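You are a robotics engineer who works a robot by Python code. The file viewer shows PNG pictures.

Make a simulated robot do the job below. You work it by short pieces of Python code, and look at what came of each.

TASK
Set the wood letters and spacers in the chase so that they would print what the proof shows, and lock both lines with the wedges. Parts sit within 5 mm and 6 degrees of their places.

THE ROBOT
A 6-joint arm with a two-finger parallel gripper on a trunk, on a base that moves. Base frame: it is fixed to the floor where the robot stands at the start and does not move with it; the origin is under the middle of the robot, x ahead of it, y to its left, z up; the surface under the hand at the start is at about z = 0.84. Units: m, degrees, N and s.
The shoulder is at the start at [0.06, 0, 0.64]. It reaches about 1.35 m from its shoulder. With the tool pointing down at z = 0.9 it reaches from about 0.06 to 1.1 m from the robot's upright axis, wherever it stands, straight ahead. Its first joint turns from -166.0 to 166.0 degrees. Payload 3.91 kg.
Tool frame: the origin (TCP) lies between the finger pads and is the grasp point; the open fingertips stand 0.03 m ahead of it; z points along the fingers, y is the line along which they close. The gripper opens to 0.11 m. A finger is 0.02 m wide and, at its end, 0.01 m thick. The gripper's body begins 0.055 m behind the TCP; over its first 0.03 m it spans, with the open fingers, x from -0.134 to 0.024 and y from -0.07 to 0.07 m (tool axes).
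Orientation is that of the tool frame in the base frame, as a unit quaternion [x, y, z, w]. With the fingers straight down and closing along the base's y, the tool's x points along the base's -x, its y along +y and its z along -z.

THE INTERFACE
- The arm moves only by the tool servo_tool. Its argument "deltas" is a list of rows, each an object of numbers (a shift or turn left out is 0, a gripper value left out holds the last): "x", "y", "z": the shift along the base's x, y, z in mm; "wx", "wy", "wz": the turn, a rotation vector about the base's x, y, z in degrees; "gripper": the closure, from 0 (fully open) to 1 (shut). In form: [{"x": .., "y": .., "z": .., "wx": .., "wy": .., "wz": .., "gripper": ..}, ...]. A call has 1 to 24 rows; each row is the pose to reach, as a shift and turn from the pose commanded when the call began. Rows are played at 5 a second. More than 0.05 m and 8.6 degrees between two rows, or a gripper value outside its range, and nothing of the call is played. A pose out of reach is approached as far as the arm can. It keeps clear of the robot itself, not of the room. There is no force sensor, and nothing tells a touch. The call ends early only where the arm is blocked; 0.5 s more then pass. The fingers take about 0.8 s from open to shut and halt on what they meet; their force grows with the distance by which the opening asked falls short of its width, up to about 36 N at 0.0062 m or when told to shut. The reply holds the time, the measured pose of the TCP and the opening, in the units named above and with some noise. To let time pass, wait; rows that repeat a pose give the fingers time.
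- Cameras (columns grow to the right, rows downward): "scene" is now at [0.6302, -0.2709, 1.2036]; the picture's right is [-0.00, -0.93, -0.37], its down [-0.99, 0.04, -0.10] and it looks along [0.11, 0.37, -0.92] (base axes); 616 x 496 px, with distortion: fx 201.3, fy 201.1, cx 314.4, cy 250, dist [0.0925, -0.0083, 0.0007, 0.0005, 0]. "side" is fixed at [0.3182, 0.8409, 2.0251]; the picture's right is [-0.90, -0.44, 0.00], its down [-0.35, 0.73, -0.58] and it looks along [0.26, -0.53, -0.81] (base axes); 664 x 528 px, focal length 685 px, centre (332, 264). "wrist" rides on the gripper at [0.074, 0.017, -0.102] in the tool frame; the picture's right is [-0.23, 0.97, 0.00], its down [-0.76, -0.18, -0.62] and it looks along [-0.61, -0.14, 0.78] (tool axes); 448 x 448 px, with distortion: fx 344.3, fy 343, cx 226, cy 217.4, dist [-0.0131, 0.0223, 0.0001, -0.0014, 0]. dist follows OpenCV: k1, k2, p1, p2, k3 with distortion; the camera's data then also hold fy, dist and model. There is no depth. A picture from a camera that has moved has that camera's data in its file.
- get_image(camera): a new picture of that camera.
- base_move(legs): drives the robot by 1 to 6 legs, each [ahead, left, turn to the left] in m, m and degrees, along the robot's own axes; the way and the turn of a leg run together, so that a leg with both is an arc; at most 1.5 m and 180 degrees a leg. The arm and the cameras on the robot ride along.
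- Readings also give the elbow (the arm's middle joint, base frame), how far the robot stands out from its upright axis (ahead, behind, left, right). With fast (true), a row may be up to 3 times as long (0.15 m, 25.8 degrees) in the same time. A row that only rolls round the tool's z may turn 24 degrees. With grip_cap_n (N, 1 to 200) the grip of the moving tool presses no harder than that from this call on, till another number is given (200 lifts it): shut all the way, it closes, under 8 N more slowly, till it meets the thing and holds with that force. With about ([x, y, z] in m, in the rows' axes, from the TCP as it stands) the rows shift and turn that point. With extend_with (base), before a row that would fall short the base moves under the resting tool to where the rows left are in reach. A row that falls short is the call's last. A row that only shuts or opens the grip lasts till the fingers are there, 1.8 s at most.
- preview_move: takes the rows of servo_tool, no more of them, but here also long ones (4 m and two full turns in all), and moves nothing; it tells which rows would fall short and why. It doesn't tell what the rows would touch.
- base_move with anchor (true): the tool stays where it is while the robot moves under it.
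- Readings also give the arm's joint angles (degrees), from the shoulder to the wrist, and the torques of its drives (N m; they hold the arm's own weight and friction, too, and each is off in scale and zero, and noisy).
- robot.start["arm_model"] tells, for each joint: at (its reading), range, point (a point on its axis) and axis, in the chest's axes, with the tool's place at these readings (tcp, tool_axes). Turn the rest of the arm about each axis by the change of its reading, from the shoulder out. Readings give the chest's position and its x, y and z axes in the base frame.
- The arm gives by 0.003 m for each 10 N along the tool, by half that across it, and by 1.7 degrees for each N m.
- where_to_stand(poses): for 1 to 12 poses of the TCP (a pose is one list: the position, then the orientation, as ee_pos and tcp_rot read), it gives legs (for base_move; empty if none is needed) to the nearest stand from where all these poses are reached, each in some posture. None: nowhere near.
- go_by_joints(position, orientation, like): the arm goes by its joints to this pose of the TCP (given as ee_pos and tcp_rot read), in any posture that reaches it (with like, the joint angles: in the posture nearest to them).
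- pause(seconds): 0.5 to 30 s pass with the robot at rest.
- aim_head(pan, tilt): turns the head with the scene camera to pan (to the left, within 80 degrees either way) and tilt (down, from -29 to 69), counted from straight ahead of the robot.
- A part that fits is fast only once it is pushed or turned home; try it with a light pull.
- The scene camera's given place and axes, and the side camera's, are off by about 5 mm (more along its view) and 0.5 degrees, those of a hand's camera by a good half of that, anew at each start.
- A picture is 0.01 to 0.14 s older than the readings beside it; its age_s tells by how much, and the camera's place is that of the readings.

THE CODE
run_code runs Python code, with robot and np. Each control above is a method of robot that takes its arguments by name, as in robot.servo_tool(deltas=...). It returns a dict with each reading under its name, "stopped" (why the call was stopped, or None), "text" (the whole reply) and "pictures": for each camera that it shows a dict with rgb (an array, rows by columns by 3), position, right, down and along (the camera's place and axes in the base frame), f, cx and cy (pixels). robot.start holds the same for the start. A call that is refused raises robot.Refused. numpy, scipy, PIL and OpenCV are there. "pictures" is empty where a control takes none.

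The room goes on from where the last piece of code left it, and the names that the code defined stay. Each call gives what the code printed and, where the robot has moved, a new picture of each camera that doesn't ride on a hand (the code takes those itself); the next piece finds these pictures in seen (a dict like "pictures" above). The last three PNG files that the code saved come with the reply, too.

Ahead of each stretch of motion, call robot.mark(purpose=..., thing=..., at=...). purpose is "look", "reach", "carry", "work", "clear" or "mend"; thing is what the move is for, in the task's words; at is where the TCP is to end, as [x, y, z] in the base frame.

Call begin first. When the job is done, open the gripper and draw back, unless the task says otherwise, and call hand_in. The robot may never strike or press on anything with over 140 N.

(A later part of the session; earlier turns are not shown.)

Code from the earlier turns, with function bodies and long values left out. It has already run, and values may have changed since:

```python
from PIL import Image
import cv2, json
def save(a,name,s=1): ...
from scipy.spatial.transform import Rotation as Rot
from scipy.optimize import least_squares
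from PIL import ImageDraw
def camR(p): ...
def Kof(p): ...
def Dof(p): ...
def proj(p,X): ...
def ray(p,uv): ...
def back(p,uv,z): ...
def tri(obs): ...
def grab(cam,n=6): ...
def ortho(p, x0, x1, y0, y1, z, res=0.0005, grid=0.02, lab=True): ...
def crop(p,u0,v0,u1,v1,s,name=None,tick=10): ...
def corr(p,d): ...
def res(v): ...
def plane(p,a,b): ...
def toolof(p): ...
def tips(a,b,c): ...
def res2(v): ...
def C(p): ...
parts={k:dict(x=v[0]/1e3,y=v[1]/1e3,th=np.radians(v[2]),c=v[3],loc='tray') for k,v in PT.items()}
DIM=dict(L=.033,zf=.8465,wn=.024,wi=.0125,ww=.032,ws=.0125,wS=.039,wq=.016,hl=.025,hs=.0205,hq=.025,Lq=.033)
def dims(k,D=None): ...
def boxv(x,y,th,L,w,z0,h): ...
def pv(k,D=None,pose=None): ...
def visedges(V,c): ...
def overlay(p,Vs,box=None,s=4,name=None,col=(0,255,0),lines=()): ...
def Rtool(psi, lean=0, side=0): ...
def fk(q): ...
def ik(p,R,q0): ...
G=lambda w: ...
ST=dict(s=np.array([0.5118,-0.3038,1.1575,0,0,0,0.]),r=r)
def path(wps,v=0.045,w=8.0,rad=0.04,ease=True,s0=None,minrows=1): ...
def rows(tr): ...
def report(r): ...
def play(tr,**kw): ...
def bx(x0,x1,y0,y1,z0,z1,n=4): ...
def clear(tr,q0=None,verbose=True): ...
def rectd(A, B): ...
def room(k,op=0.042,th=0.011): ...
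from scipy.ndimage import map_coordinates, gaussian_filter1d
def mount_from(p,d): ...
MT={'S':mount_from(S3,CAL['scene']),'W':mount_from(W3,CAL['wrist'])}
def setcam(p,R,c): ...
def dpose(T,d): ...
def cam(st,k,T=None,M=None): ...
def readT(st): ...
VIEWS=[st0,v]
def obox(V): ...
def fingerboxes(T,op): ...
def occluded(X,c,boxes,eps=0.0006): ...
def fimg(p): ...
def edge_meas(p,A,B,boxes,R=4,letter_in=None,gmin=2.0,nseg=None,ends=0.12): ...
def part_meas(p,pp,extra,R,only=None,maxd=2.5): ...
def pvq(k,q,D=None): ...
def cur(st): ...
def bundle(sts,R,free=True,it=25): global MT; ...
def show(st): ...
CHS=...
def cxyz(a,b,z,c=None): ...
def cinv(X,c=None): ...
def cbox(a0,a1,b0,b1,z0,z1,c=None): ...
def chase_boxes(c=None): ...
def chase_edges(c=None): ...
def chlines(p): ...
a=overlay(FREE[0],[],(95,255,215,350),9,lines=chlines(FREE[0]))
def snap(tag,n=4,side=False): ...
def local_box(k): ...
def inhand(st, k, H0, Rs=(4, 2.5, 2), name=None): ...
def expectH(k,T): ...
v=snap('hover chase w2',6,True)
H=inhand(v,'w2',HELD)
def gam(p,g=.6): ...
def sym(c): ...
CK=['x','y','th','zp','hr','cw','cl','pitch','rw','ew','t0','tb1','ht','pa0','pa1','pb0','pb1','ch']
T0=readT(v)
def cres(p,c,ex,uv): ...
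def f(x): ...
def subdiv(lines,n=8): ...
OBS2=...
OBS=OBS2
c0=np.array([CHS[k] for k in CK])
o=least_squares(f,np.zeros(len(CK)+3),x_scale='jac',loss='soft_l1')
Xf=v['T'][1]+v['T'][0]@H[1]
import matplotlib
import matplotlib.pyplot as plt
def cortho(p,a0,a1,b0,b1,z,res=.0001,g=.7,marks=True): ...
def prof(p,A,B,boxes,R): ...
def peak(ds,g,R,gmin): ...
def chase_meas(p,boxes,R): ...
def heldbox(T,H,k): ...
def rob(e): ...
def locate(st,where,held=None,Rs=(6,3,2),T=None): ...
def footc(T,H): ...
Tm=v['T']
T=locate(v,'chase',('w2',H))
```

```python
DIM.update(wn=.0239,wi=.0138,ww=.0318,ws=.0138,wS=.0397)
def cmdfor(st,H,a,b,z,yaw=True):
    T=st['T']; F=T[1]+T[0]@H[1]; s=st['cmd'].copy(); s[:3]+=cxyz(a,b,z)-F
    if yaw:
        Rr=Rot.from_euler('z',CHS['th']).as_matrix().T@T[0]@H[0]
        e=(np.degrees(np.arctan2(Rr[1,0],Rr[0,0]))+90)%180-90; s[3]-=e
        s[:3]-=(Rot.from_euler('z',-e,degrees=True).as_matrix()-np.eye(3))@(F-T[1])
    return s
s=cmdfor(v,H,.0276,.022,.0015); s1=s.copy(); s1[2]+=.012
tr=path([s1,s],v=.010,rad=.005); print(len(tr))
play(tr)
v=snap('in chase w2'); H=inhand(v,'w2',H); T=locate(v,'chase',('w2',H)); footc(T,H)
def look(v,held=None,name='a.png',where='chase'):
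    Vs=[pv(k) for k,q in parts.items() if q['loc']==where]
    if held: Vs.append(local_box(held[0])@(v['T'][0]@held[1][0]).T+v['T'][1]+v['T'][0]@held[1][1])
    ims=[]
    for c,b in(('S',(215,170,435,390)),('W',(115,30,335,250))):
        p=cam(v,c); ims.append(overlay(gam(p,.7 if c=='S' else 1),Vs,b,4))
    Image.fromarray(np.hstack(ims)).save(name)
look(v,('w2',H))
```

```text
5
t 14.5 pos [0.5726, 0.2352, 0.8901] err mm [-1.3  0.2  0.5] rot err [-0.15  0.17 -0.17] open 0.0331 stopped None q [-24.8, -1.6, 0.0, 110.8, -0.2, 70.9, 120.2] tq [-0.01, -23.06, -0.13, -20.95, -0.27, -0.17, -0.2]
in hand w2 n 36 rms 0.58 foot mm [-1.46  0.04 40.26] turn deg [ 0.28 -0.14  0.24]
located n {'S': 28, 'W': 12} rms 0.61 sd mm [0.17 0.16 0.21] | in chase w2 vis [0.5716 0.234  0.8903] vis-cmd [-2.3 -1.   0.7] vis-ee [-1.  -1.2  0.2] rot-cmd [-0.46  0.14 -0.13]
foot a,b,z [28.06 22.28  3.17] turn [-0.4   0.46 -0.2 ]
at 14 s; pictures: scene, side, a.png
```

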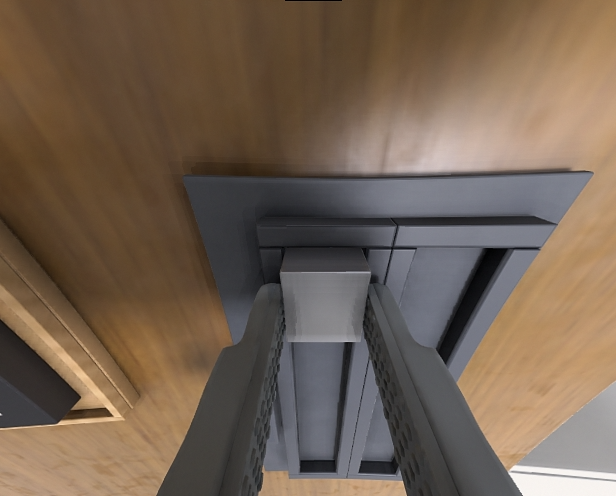

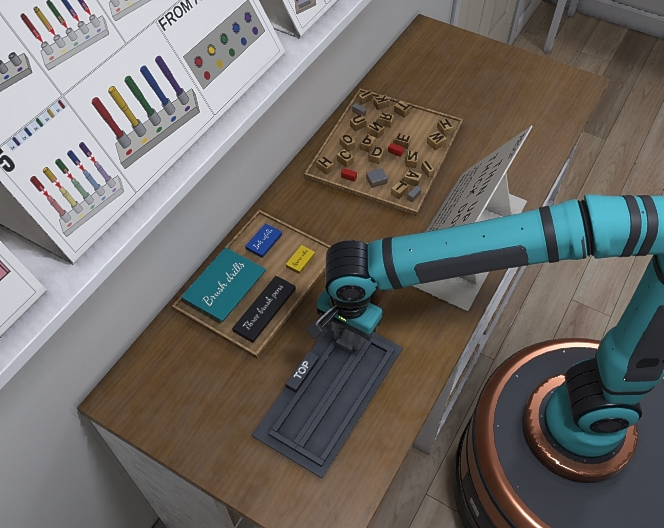

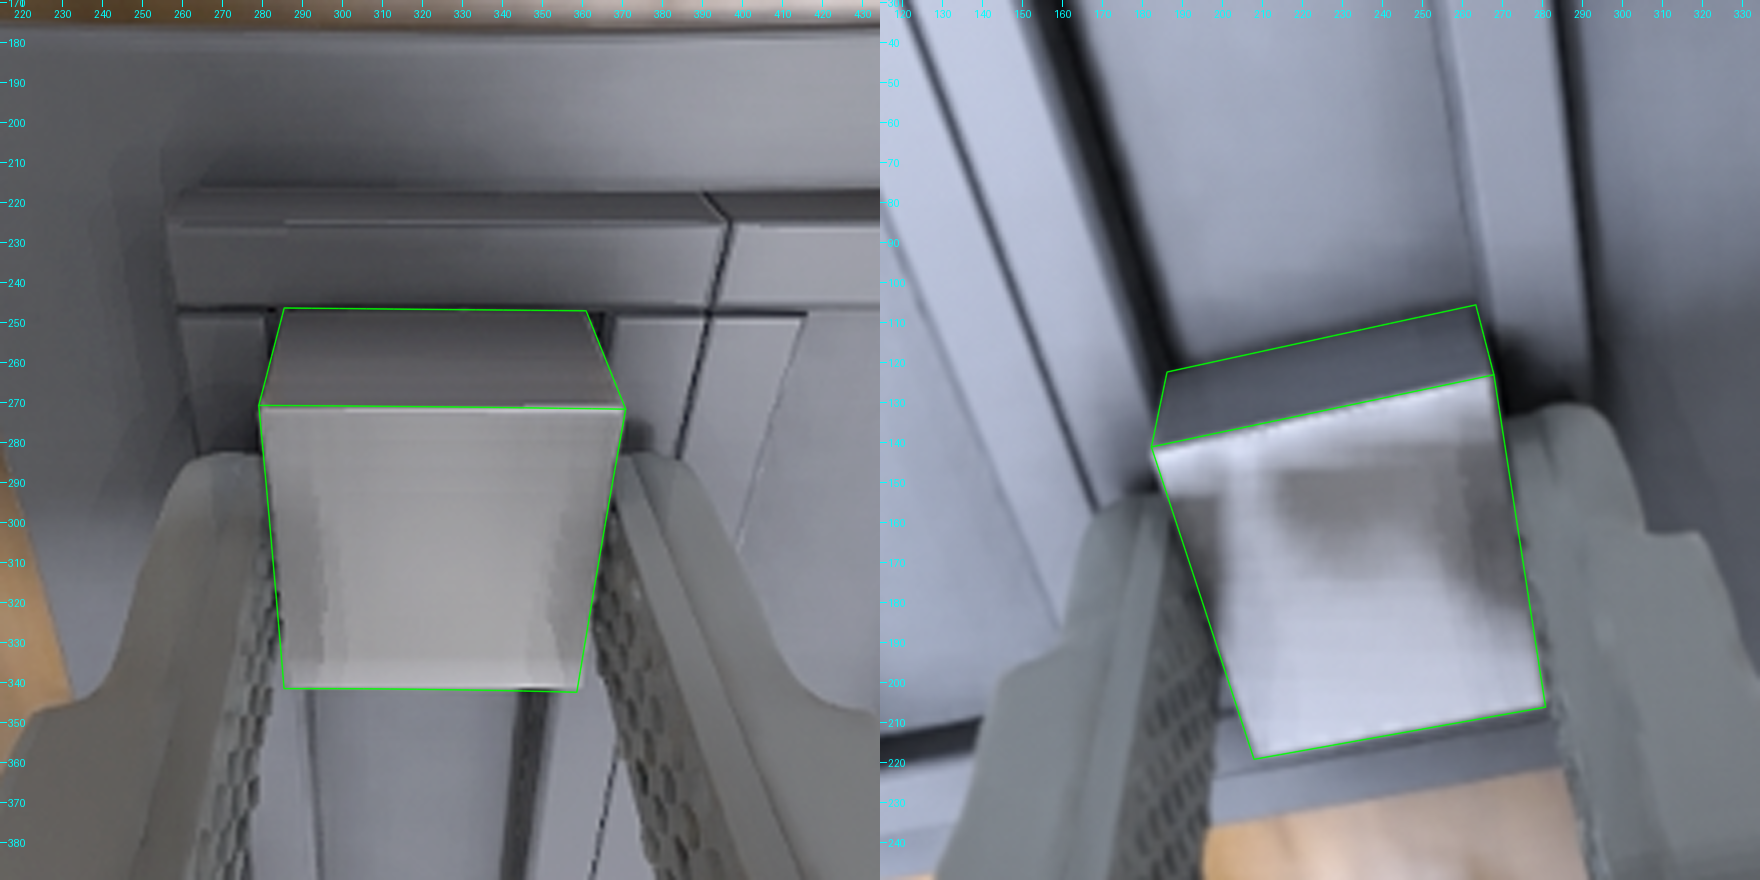

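```python
s=cmdfor(v,H,.0276,.0192,.0005)
play(path([s],v=.003))
v=snap('home w2'); H=inhand(v,'w2',H); T=locate(v,'chase',('w2',H)); footc(T,H); look(v,('w2',H))
```

```text
t 15.2 pos [0.5715, 0.2335, 0.8883] err mm [-1.7  1.5  1.4] rot err [-0.01 -0.16 -0.37] open 0.0331 stopped None q [-24.6, -1.9, 0.0, 111.3, -0.1, 70.3, 120.0] tq [2.27, -23.88, -0.19, -18.62, -0.65, 1.05, -0.14]
in hand w2 n 36 rms 0.52 foot mm [-1.58 -0.01 40.29] turn deg [ 0.11 -0.14 -0.45]
located n {'S': 29, 'W': 12} rms 0.68 sd mm [0.17 0.15 0.24] | home w2 vis [0.5709 0.2323 0.888 ] vis-cmd [-2.2  0.3  1.1] vis-ee [-0.6 -1.2 -0.3] rot-cmd [-0.16 -0.09 -0.43]
foot a,b,z [27.62 20.63  0.84] turn [-0.21  0.37  0.15]
at 15 s; pictures: scene, side, a.png
```

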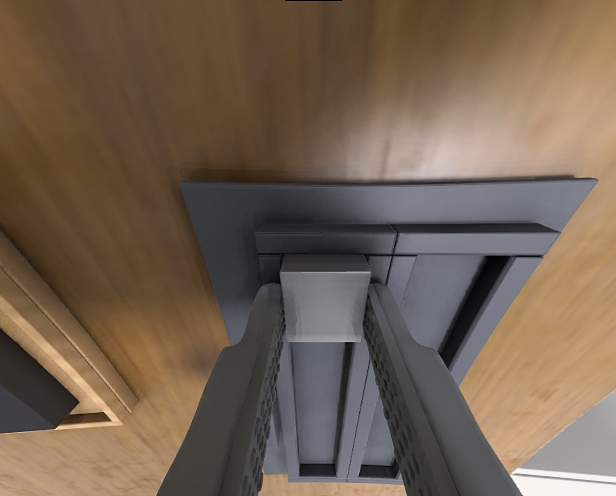

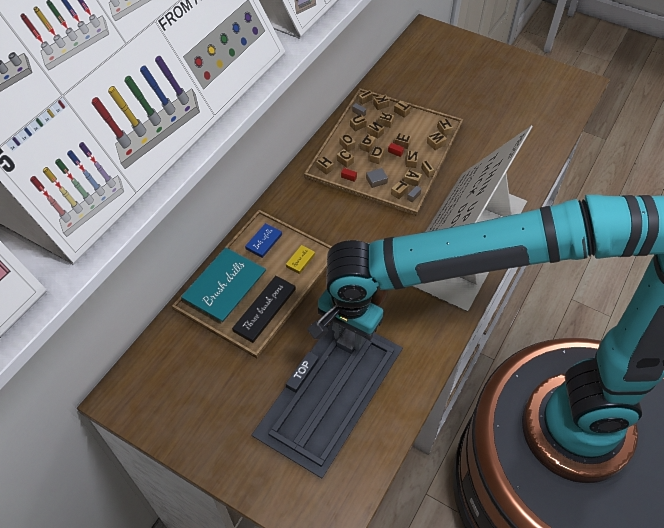

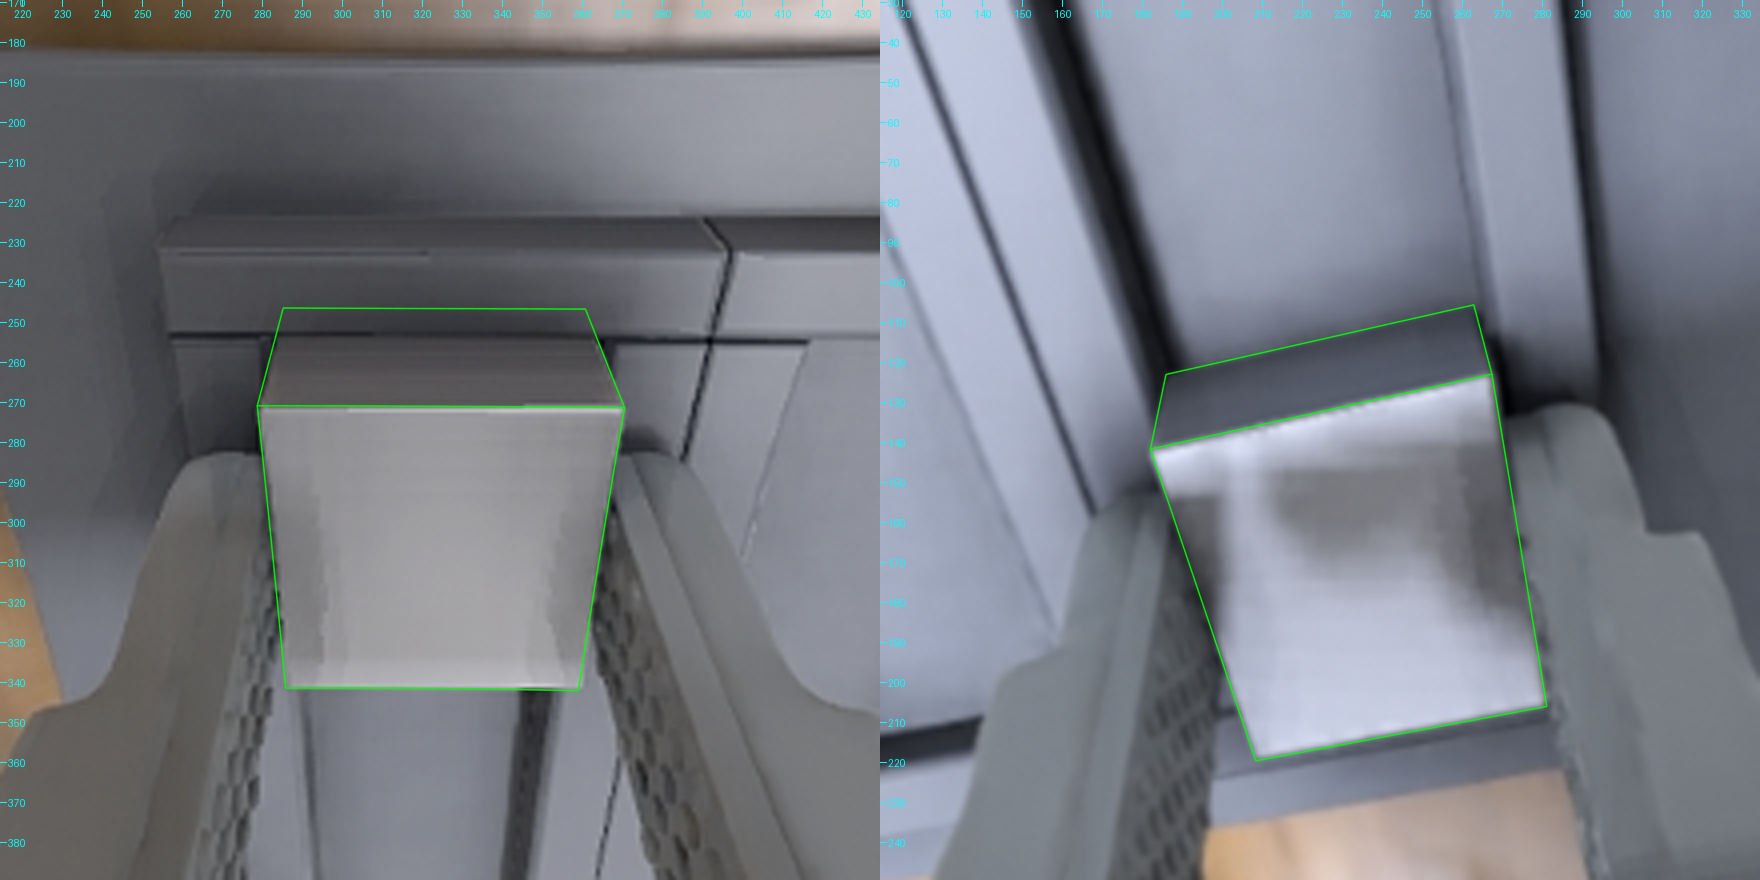

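```python
ZT=.945
def transit(s0,s1,lift=.028,drop=.022,g=None,maxrows=24,via=True):
    # from s0 straight up, over to s1, straight down; turning and opening on the way
    a=s0.copy(); a[2]=max(ZT,s0[2]+lift); b=s1.copy(); b[2]=max(ZT,s1[2]+drop); wp=[a]
    if via and (s0[1]>0)!=(s1[1]>0):
        t=(0-s0[1])/(s1[1]-s0[1]); m=a+(b-a)*t
        if m[0]<.66: m[0]=.66; wp.append(m)
    wp+=[b,s1]; rad=[.03]+[.15]*(len(wp)-3)+[.025]
    for w in np.arange(8.2,20,.5):
        tr=path(wp,v=.047,w=w,rad=rad,s0=s0)
        if len(tr)<=maxrows: break
    return tr,(dict(fast=True) if w>8.3 else {})
def setplaced(k,v,H,line):
    F=v['T'][1]+v['T'][0]@H[1]; Rr=v['T'][0]@H[0]
    parts[k].update(x=F[0],y=F[1],th=np.arctan2(Rr[1,0],Rr[0,0]),z0=CHS['zp']+.0006,loc='chase',line=line); LINES[line].append(k)
LINES={1:[],2:[]}
OFFT=np.array([-2.8,-.9,1.8])/1e3; OFFC=np.array([-2.6,-1.1,0])/1e3
def grasp_pose(k,psi0,dl=None,da=0,depth=.0105,lean=0,side=0):
    q=parts[k]; th=np.degrees(q['th']); psi=th+90+180*np.round((psi0-th-90)/180)
    u=np.array([np.cos(q['th']),np.sin(q['th']),0]); hd=np.array([np.cos(np.radians(psi)),np.sin(np.radians(psi)),0])
    tip=np.array([q['x'],q['y'],DIM['zf']+depth])+da*u+(dl or 0)*hd   # dl: toward the head side
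    R=Rtool(psi,lean,side); return np.r_[tip-R@[0,0,.03],psi,lean,side]
def release_reach(k,gp,op,label,back=(0,.0008,.0007),opn=.040,hov=.027):
    s=ST['s'].copy(); s[:3]+=cxyz(*back)-cxyz(0,0,0); s[6]=G(opn)
    h=np.r_[gp,G(op)]; h[:3]+=np.array([0,0,hov])-OFFT
    tr,kw=transit(s,h); o,qs=clear(tr)
    assert min(x for n,x in o.items() if n!='low')>.004 and abs(qs[:,6]).max()<170
    robot.mark(purpose='clear',thing=LABEL[LAST],at=(s[:3]+OFFC).tolist())
    play([s,s])
    robot.mark(purpose='reach',thing=label,at=gp[:3].tolist())
    play(tr,**kw)
LABEL={k:('wide spacer' if k[0]=='w' else 'narrow spacer' if k[0]=='n' else 'wedge' if k[0]=='q' else 'letter '+k[0]) for k in parts}
setplaced('w2',v,H,1); LAST='w2'
k='T2'; print(room(k)); gp=grasp_pose(k,-105,dl=.0007); print(gp)
release_reach(k,gp,.042,LABEL[k])
v=snap('hover T2'); T=locate(v,'tray'); look(v,where='tray')
```

```text
[(np.float64(30.1), 'R'), (np.float64(4.9), 'K')]
[   0.7277   -0.4248    0.8896 -105.357     0.        0.    ]
18 rows {'wall body': 0.068, 'card hand': 0.076, 'low': 0.061, 'wall head': 0.125, 'wall cam': 0.077, 'wall neck': 0.096, 'card fing': 0.071, 'card arm': 0.083, 'wall wrist': 0.082} j7 73.0 119.0 j5 0.0 0.0 j6 73.0 81.0
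t 15.8 pos [0.5699, 0.2331, 0.8891] err mm [-3.3  0.3  1.5] rot err [ 0.07 -0.25  0.12] open 0.0402 stopped None q [-24.5, -2.0, 0.0, 111.3, -0.1, 70.3, 119.6] tq [-0.23, -21.99, -0.57, -19.55, -0.25, 0.02, -0.06]
t 20.6 pos [0.729, -0.4235, 0.9168] err mm [-1.5  0.4  2. ] rot err [ 0.16 -0.02  0.24] open 0.0411 stopped None q [32.4, 19.4, 0.0, 81.5, 0.2, 79.0, 72.6] tq [0.16, -46.21, -0.81, -20.56, -0.08, 0.01, -0.13]
located n {'S': 159, 'W': 53} rms 0.58 sd mm [0.08 0.07 0.07] | hover T2 vis [ 0.7275 -0.4233  0.9172] vis-cmd [-3.   0.6  2.4] vis-ee [-1.5  0.2  0.4] rot-cmd [ 0.05 -0.02  0.22]
at 21 s; pictures: scene, side, a.png
```

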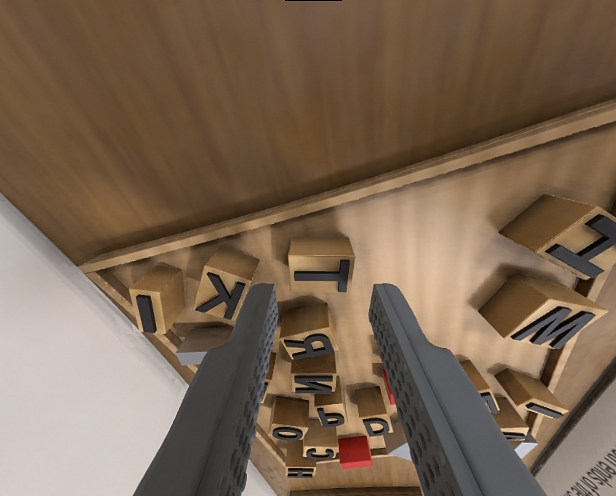

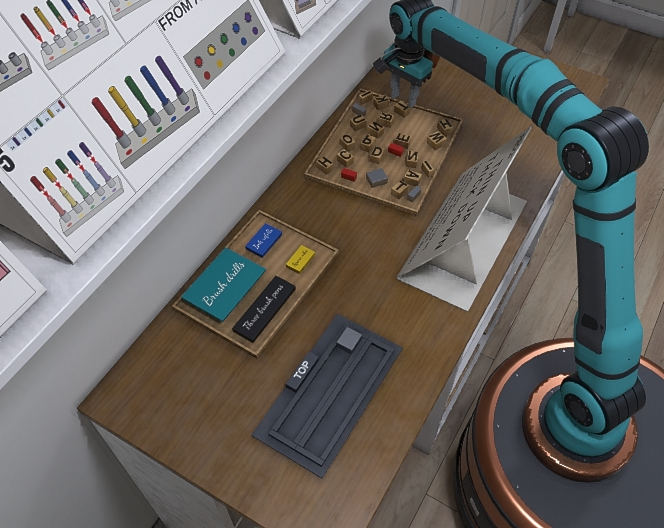

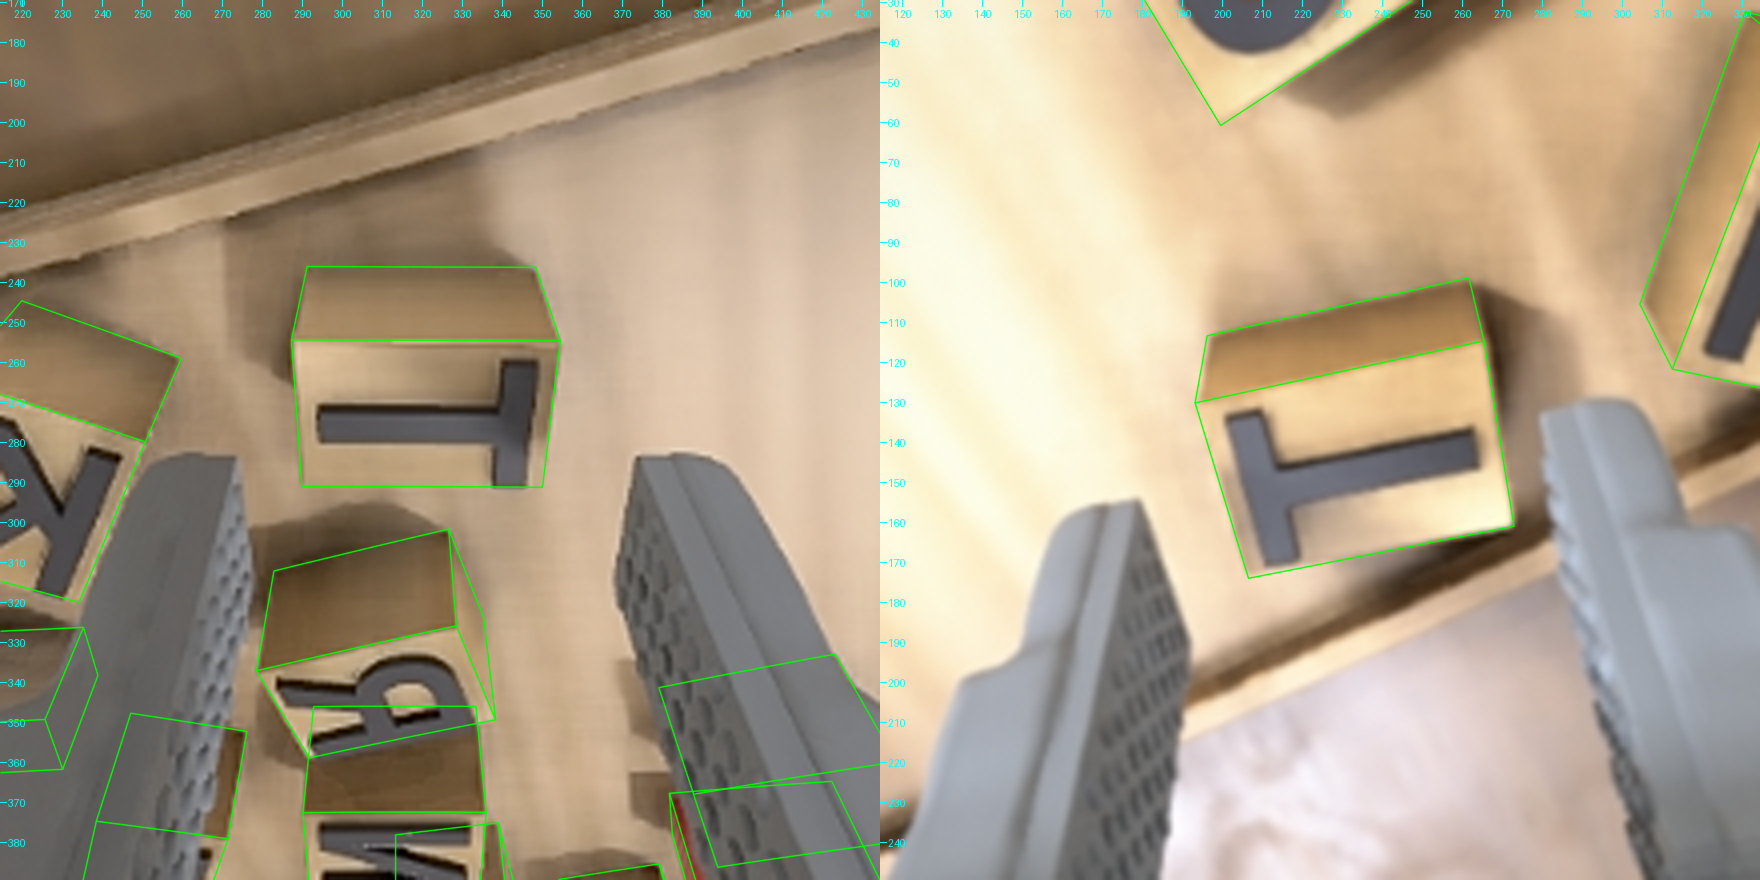

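```python
I4=(np.eye(3),np.zeros(3)); p=cam(v,'S',I4)
for uv in [(373.5,283.3),(385,283),(392,285),(398,291),(410,312),(420,330),(427,341),(433,345),(446,348),(470,385),(520,450)]:
    d=ray(p,uv)[0]; X=p['position']+d*(-.0095-p['position'][0])/d[0]; print(uv,'thick',round((-X[1]-v['open']/2)*1e3,1),'above tip',round((.03-X[2])*1e3,1))
def grasp(k,gp,v,op,close=.029):
    c=gp.copy(); c[:3]-=v['T'][1]-v['cmd'][:3]
    c[3]-=np.degrees(Rot.from_matrix(v['T'][0]@Rtool(*v['cmd'][3:6]).T).as_rotvec())[2]
    a=np.r_[c,G(op)]; a1=a.copy(); a1[2]+=.016
    tr=path([a1,a],v=.014,rad=.005); b=a.copy(); b[6]=G(close)
    play(np.r_[tr,[a,b]])
    parts[k]['loc']='hand'
    v=snap('grip '+k); H=inhand(v,k,expectH(k,(Rtool(*gp[3:6]),gp[:3])),name='a.png')
    return v,H
BIAS=.0006
def slot(k,line):
    b=BIAS+sum(dims(j)[1] for j in LINES[line])
    if LINES[line]:
        j=LINES[line][-1]; b=cinv([parts[j]['x'],parts[j]['y'],0])[1]+dims(j)[1]/2
    return (1 if line==1 else -1)*CHS['pitch']/2,b+dims(k)[1]/2
def carry(k,H,line,psi,gap=.005,z=.0135,lean=None):
    a,b=slot(k,line); s=ST['s'].copy(); e=s.copy(); e[3]=psi; e[4]=s[4] if lean is None else lean; e[5]=0
    R=Rtool(*e[3:6]); Rr=Rot.from_euler('z',CHS['th']).as_matrix().T@R@H[0]
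    ang=np.degrees(np.arctan2(Rr[1,0],Rr[0,0])); err=(ang+90)%180-90
    if k[0] in'TUPCKDW': assert abs(ang)<5,ang
    e[3]-=err; R=Rtool(*e[3:6]); e[:3]=cxyz(a,b+gap,z)-R@H[1]-OFFC
    tr,kw=transit(s,e,drop=.03); o,qs=clear(tr)
    assert min(x for n,x in o.items() if n!='low')>.004 and abs(qs[:,6]).max()<170
    robot.mark(purpose='carry',thing=LABEL[k],at=(cxyz(a,b,.0007)-R@H[1]).tolist())
    play(tr,**kw)
    v=snap('hover chase '+k); H=inhand(v,k,H); T=locate(v,'chase',(k,H)); fitplaced(v,(k,H),line); footc(T,H); print('slot',np.round(np.array(slot(k,line))*1e3,2))
    look(v,(k,H),'b.png'); return v,H
def fitplaced(st,held,line,n=3,Rs=(3,2)):
    T=st['T']; ks=LINES[line][-n:]
    for R in Rs:
        ex=fingerboxes(T,st['open']+.002)+[obox(V) for V in chase_boxes()]
        if held: hb=heldbox(T,held[1],held[0]); ex=ex+[(hb[0],hb[1],hb[2]+.001)]
        pp={k:q for k,q in parts.items() if q['loc']=='chase'}; ps={c:cam(st,c) for c in'SW'}
        M=[(c,)+m for c in'SW' for m in part_meas(ps[c],pp,ex,R,only=ks)]
        for k in ks:
            q=parts[k]; mm=[m for m in M if m[1]==k and m[2][2]>.45]; L,w,h=dims(k)
            if len(mm)<2: continue
            x0=np.array([q['x'],q['y'],q['th']])
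            def f(x):
                xx=x0+x; c_,s_=np.cos(xx[2]),np.sin(xx[2]); r=[]
                for c,_,sg,uv,nn,wt in mm:
                    a=sg[0]*L/2; b=sg[1]*w/2; r.append(rob((proj(ps[c],[xx[0]+a*c_-b*s_,xx[1]+a*s_+b*c_,q['z0']+sg[2]*h])-uv)@nn/.5)*wt)
                return np.r_[r,x/[.0007,.0007,.015]]
            o=least_squares(f,np.zeros(3),x_scale=[.001,.001,.01]); q['x'],q['y'],q['th']=x0+o.x; q['n']=len(mm)
    print('line',line,[(k,q.get('n'),*np.round(cinv([q['x'],q['y'],0])[:2]*1e3,1).tolist(),round(float((np.degrees(q['th']-CHS['th'])+90)%180-90),1)) for k in ks for q in[parts[k]]])
v,H=grasp(k,gp,v,.042)
assert .031<v['open']<.035
v,H=carry(k,H,1,84.4)
```

```text
(373.5, 283.3) thick 0.7 above tip 0.2
(385, 283) thick 5.6 above tip -0.0
(392, 285) thick 8.0 above tip 1.2
(398, 291) thick 9.2 above tip 4.8
(410, 312) thick 9.3 above tip 15.6
(420, 330) thick 9.3 above tip 22.9
(427, 341) thick 9.6 above tip 26.7
(433, 345) thick 10.7 above tip 27.9
(446, 348) thick 13.9 above tip 28.7
(470, 385) thick 13.9 above tip 38.2
(520, 450) thick 15.4 above tip 49.1
t 22.6 pos [0.7294, -0.425, 0.8881] err mm [-1.3  0.3  0.9] rot err [-0.16  0.02 -0.02] open 0.0331 stopped None q [32.5, 19.9, 0.0, 83.8, -0.1, 76.0, 73.2] tq [-0.45, -46.13, -0.95, -20.46, -0.22, -0.08, -0.11]
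in hand T2 n 33 rms 0.46 foot mm [ 1.09  0.12 39.69] turn deg [ 0.29 -0.69  0.45]
24 rows {'wall body': 0.068, 'card hand': 0.07, 'low': 0.053, 'wall head': 0.074, 'wall cam': 0.076, 'wall neck': 0.095, 'card fing': 0.095, 'card arm': 0.081, 'wall wrist': 0.082} j7 -57.0 73.0 j5 0.0 0.0 j6 72.0 81.0
t 28.7 pos [0.5764, 0.2704, 0.9017] err mm [-0.8  1.   1.6] rot err [ 0.09  0.24 -0.36] open 0.0331 stopped None q [-27.6, -0.1, 0.0, 108.1, 0.1, 72.1, -56.9] tq [0.63, -25.3, -0.97, -19.72, -0.05, 0.08, -0.12]
in hand T2 n 29 rms 0.52 foot mm [ 1.17  0.1  40.34] turn deg [-0.63 -0.39  0.76]
located n {'S': 13, 'W': 9} rms 0.42 sd mm [0.18 1.19 0.23] | hover chase T2 vis [0.5754 0.2718 0.9012] vis-cmd [-1.8  2.4  1.1] vis-ee [-1.   1.4 -0.5] rot-cmd [ 0.13  0.26 -0.24]
line 1 [('w2', 6, 27.6, 20.6, 0.4)]
foot a,b,z [27.86 60.97 13.95] turn [ 1.18  0.61 -1.01]
slot [27.6  52.43]
at 29 s; pictures: scene, side, a.png, b.png
```

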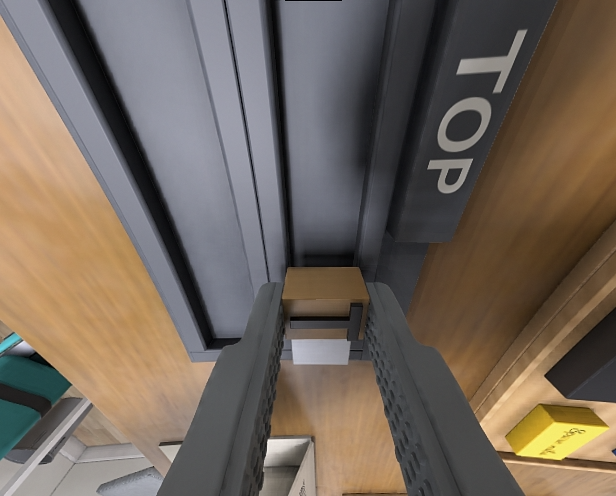

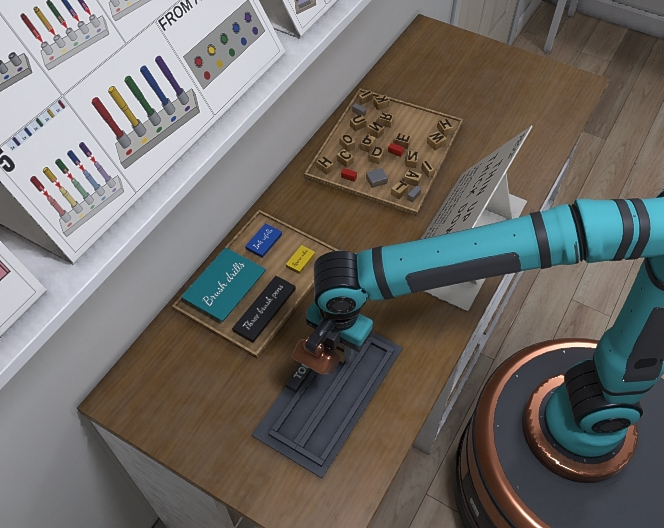

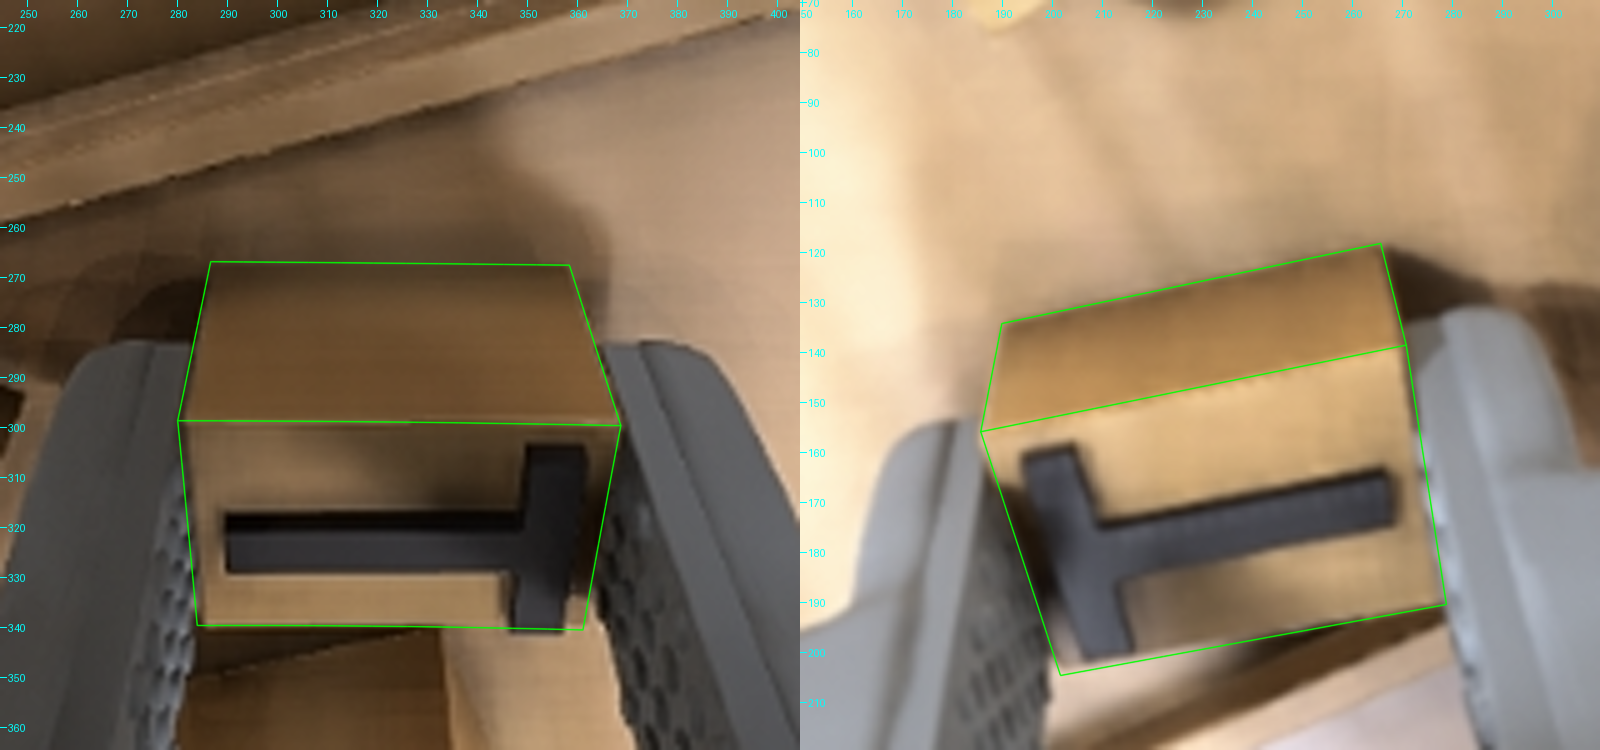

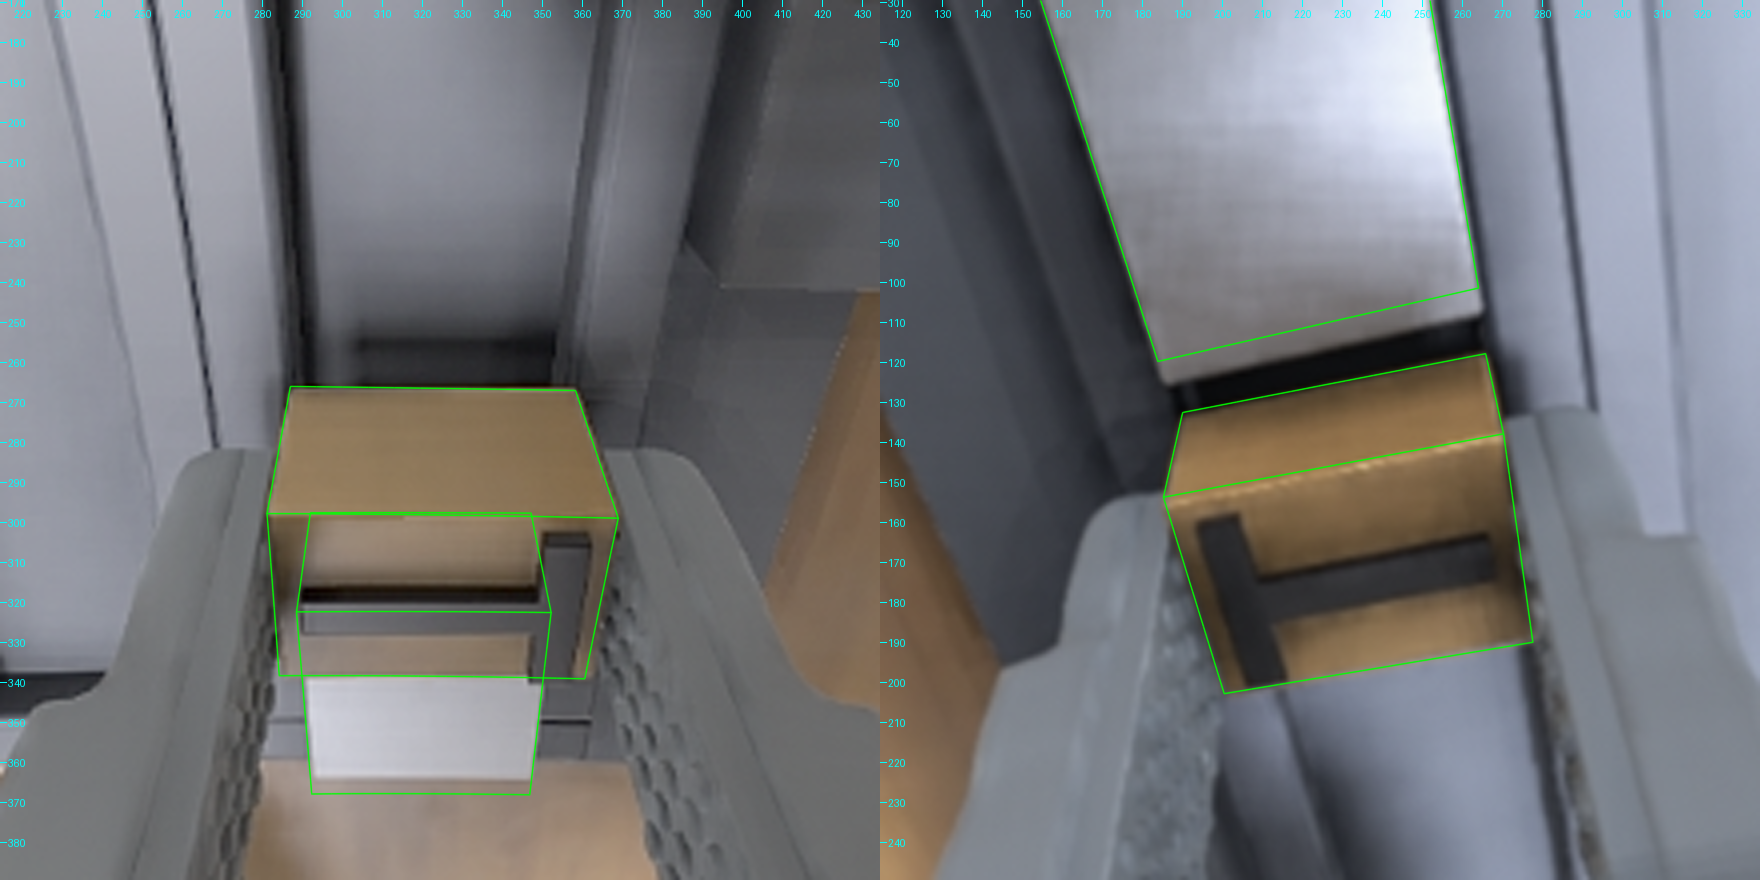

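```python
PIV=np.array([-.109,0,-.129])
def headM(t,pn):
    R=Rot.from_rotvec([pn,t,0]).as_matrix(); return R@MT['S'][0],PIV+R@(MT['S'][1]-PIV)
def cam(st,k,T=None,M=None):
    T=T or st['T']; M=M or (headM(*st['head']) if k=='S' and 'head' in st else MT[k])
    return setcam(st[k],T[0]@M[0],T[1]+T[0]@M[1])
def fithead(st):
    x=np.zeros(3)
    def E(dop):
        o=st['open']/2+dop; out=[]
        for s in(1,-1):
            out+=[(np.array([-.0095,s*(o+.0012),.02995]),np.array([-.0095,s*(o+.0056),.02995])),(np.array([-.0095,s*(o+.0093),.024]),np.array([-.0095,s*(o+.0093),.008])),(np.array([-.0095,s*(o+.0139),-.001]),np.array([-.0095,s*(o+.0139),-.008])),(np.array([-.0095,s*(o+.0109),.0019]),np.array([-.0095,s*(o+.0136),.0014]))]
        return out
    for R in(3,2):
        p=cam(st,'S',I4,headM(*x[:2])); M=[(i,)+m for i,(A,B) in enumerate(E(x[2])) for m in edge_meas(p,A,B,[],R,gmin=1.2)]
        def f(y):
            p=cam(st,'S',I4,headM(*y[:2])); e=E(y[2])
            return np.r_[[rob((proj(p,e[i][0]+t*(e[i][1]-e[i][0]))-uv)@n/.4)*max(w,.4) for i,t,uv,n,w in M],y/[.004,.004,.0005]]
        o=least_squares(f,x,x_scale=.001); x=o.x
    st['head']=x[:2]; return np.degrees(x[:2]).round(2),round(x[2]*1e3,2),len(M),np.sqrt(np.mean(o.fun**2)).round(2)
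for st in VIEWS:
    rel=np.degrees(Rot.from_matrix(toolof(st['W'])[0].T@toolof(st['S'])[0]).as_rotvec())
    print(st['tag'],fithead(st),rel.round(2))
Image.fromarray(cortho(cam(v,'S'),.04,.09,.07,.175,CHS['ht'],res=.00008)).save('a.png')
```

```text
start (array([ 0.06, -0.  ]), np.float64(0.4), 11, np.float64(0.86)) [0. 0. 0.]
hover w2 (array([-0.02,  0.05]), np.float64(0.62), 12, np.float64(0.78)) [ 0.06 -0.15  0.07]
grip w2 (array([ 0.06, -0.16]), np.float64(-0.02), 12, np.float64(0.6)) [ 0.07 -0.03  0.06]
hover chase w2 (array([-0.05, -0.05]), np.float64(0.84), 12, np.float64(0.77)) [ 0.16 -0.1   0.13]
in chase w2 (array([-0.02, -0.05]), np.float64(0.79), 12, np.float64(0.76)) [-0.01 -0.    0.07]
home w2 (array([-0.02, -0.01]), np.float64(0.73), 12, np.float64(0.79)) [-0.04 -0.12  0.14]
hover T2 (array([-0.01, -0.08]), np.float64(0.82), 12, np.float64(0.76)) [ 0.01 -0.1   0.13]
grip T2 (array([-0.03, -0.06]), np.float64(0.8), 12, np.float64(0.73)) [0.1  0.08 0.12]
hover chase T2 (array([0.12, 0.11]), np.float64(0.28), 10, np.float64(0.52)) [0.13 0.   0.12]
at 29 s; pictures: a.png
```

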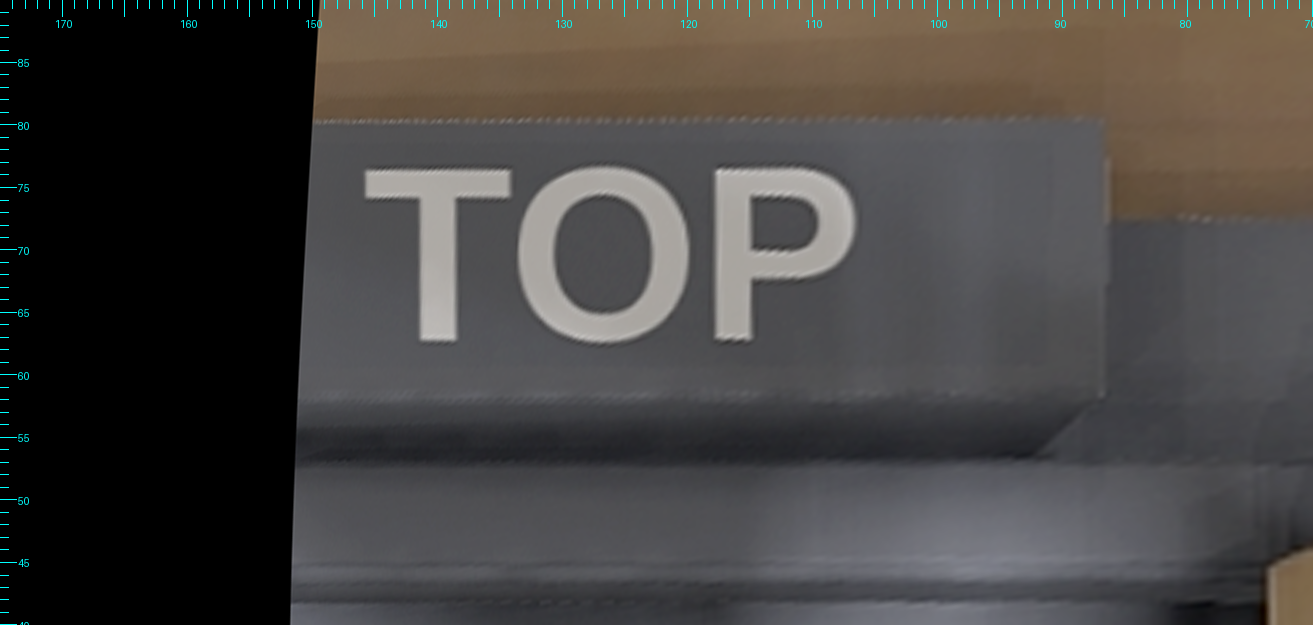

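```python
CHS.update(t0=.058)
TXT=[]
def locate(st,where,held=None,Rs=(9,5,3,2),T=None,useparts=True):
    if 'head' not in st: fithead(st)
    Q=readT(st); T=T or (Q[0],Q[1]+(BI if where=='chase' else 0)); pp={k:q for k,q in parts.items() if q['loc']==where}
    if where=='tray': Rs=(6,3,2)
    for R in Rs:
        ex=fingerboxes(T,st['open']+.002)
        if held: hb=heldbox(T,held[1],held[0]); ex=ex+[(hb[0],hb[1],hb[2]+.001)]
        M=[]
        for c in'SW':
            p=cam(st,c,T); cb=[obox(V) for V in chase_boxes()] if where=='chase' else []
            if useparts:
                for k,sg,uv,n,w in part_meas(p,pp,ex+cb,R,maxd=.3):
                    if where=='chase' and sg[2]<.6: continue
                    V=pv(k); X=V[2]+(sg[0]+1)/2*(V[1]-V[2])+(sg[1]+1)/2*(V[3]-V[2])+sg[2]*(V[6]-V[2]); M.append((c,X,uv,n,w*(.6 if where=='chase' else 1)))
            if where=='chase':
                bs=[(lambda b:(b[0]+[0,0,.0008],b[1],b[2]+[.0003,.0003,.0008]))(obox(pv(k))) for k in pp]
                M+=[(c,)+m for m in chase_meas(p,ex+bs,min(R,6))]
                for A,B,sgn in TXT:
                    o=prof(p,cxyz(*A),cxyz(*B),ex+bs,R)
                    if o is None: continue
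                    ds,pr,X,n=o; sg=np.sign((proj(p,X+cxyz(*sgn,0)*1e-3-cxyz(0,0,0)*1e-3+(cxyz(*sgn,0)-cxyz(0,0,0))*1e-3)-proj(p,X))@n)
                    d=peak(ds,np.maximum(0,sg*gaussian_filter1d(pr.mean(1),2,order=1)*4),R,6)
                    if d is not None: M.append((c,X,proj(p,X)+d*n,n,1.))
        A={c:[np.array([m[j] for m in M if m[0]==c]) for j in(1,2,3,4)] for c in'SW' if any(m[0]==c for m in M)}
        def f(x):
            t=dpose(Q,x); r=[x/np.r_[[np.radians(.15)]*3,[.002]*3]]
            for c,(X,uv,n,w) in A.items(): r.append(rob(((proj(cam(st,c,t),X)-uv)*n).sum(1)/(.5 if R<6 else 2))*w)
            return np.concatenate(r)
        o=least_squares(f,np.r_[Rot.from_matrix(T[0]@Q[0].T).as_rotvec(),T[1]-Q[1]],x_scale=[.005]*3+[.001]*3); T=dpose(Q,o.x)
    st['T']=T; sd=np.sqrt(np.diag(np.linalg.inv(o.jac.T@o.jac)))
    print('located n',{c:len(a[0]) for c,a in A.items()},'rms',np.sqrt(np.mean(o.fun**2)).round(2),'sd mm',np.round(sd[3:]*1e3,2),end=' | '); show(st)
    return T
BI=np.array([-.0003,-.001,-.0005])
def inhand2(st,k,H0,**kw):
    if 'head' not in st: fithead(st)
    return _inhand(st,k,H0,**kw)
_inhand=inhand; inhand=inhand2
H=inhand(v,k,H); T=locate(v,'chase',(k,H)); footc(T,H); look(v,(k,H),'b.png')
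Image.fromarray(cortho(cam(v,'S'),.05,.085,.075,.155,CHS['ht'],res=.00005)).save('a.png')
print(toolof(v['S'])[1],toolof(v['W'])[1])
```

```text
in hand T2 n 30 rms 0.66 foot mm [ 1.3   0.05 40.01] turn deg [-0.33 -0.23  0.85]
located n {'S': 16, 'W': 16} rms 0.59 sd mm [0.14 0.18 0.22] | hover chase T2 vis [0.5749 0.2688 0.9014] vis-cmd [-2.3 -0.6  1.3] vis-ee [-1.5 -1.6 -0.3] rot-cmd [ 0.14  0.24 -0.16]
foot a,b,z [27.73 57.79 14.47] turn [ 1.42  0.92 -1.78]
[0.5752 0.2712 0.9013] [0.5766 0.2737 0.9002]
at 29 s; pictures: b.png, a.png
```

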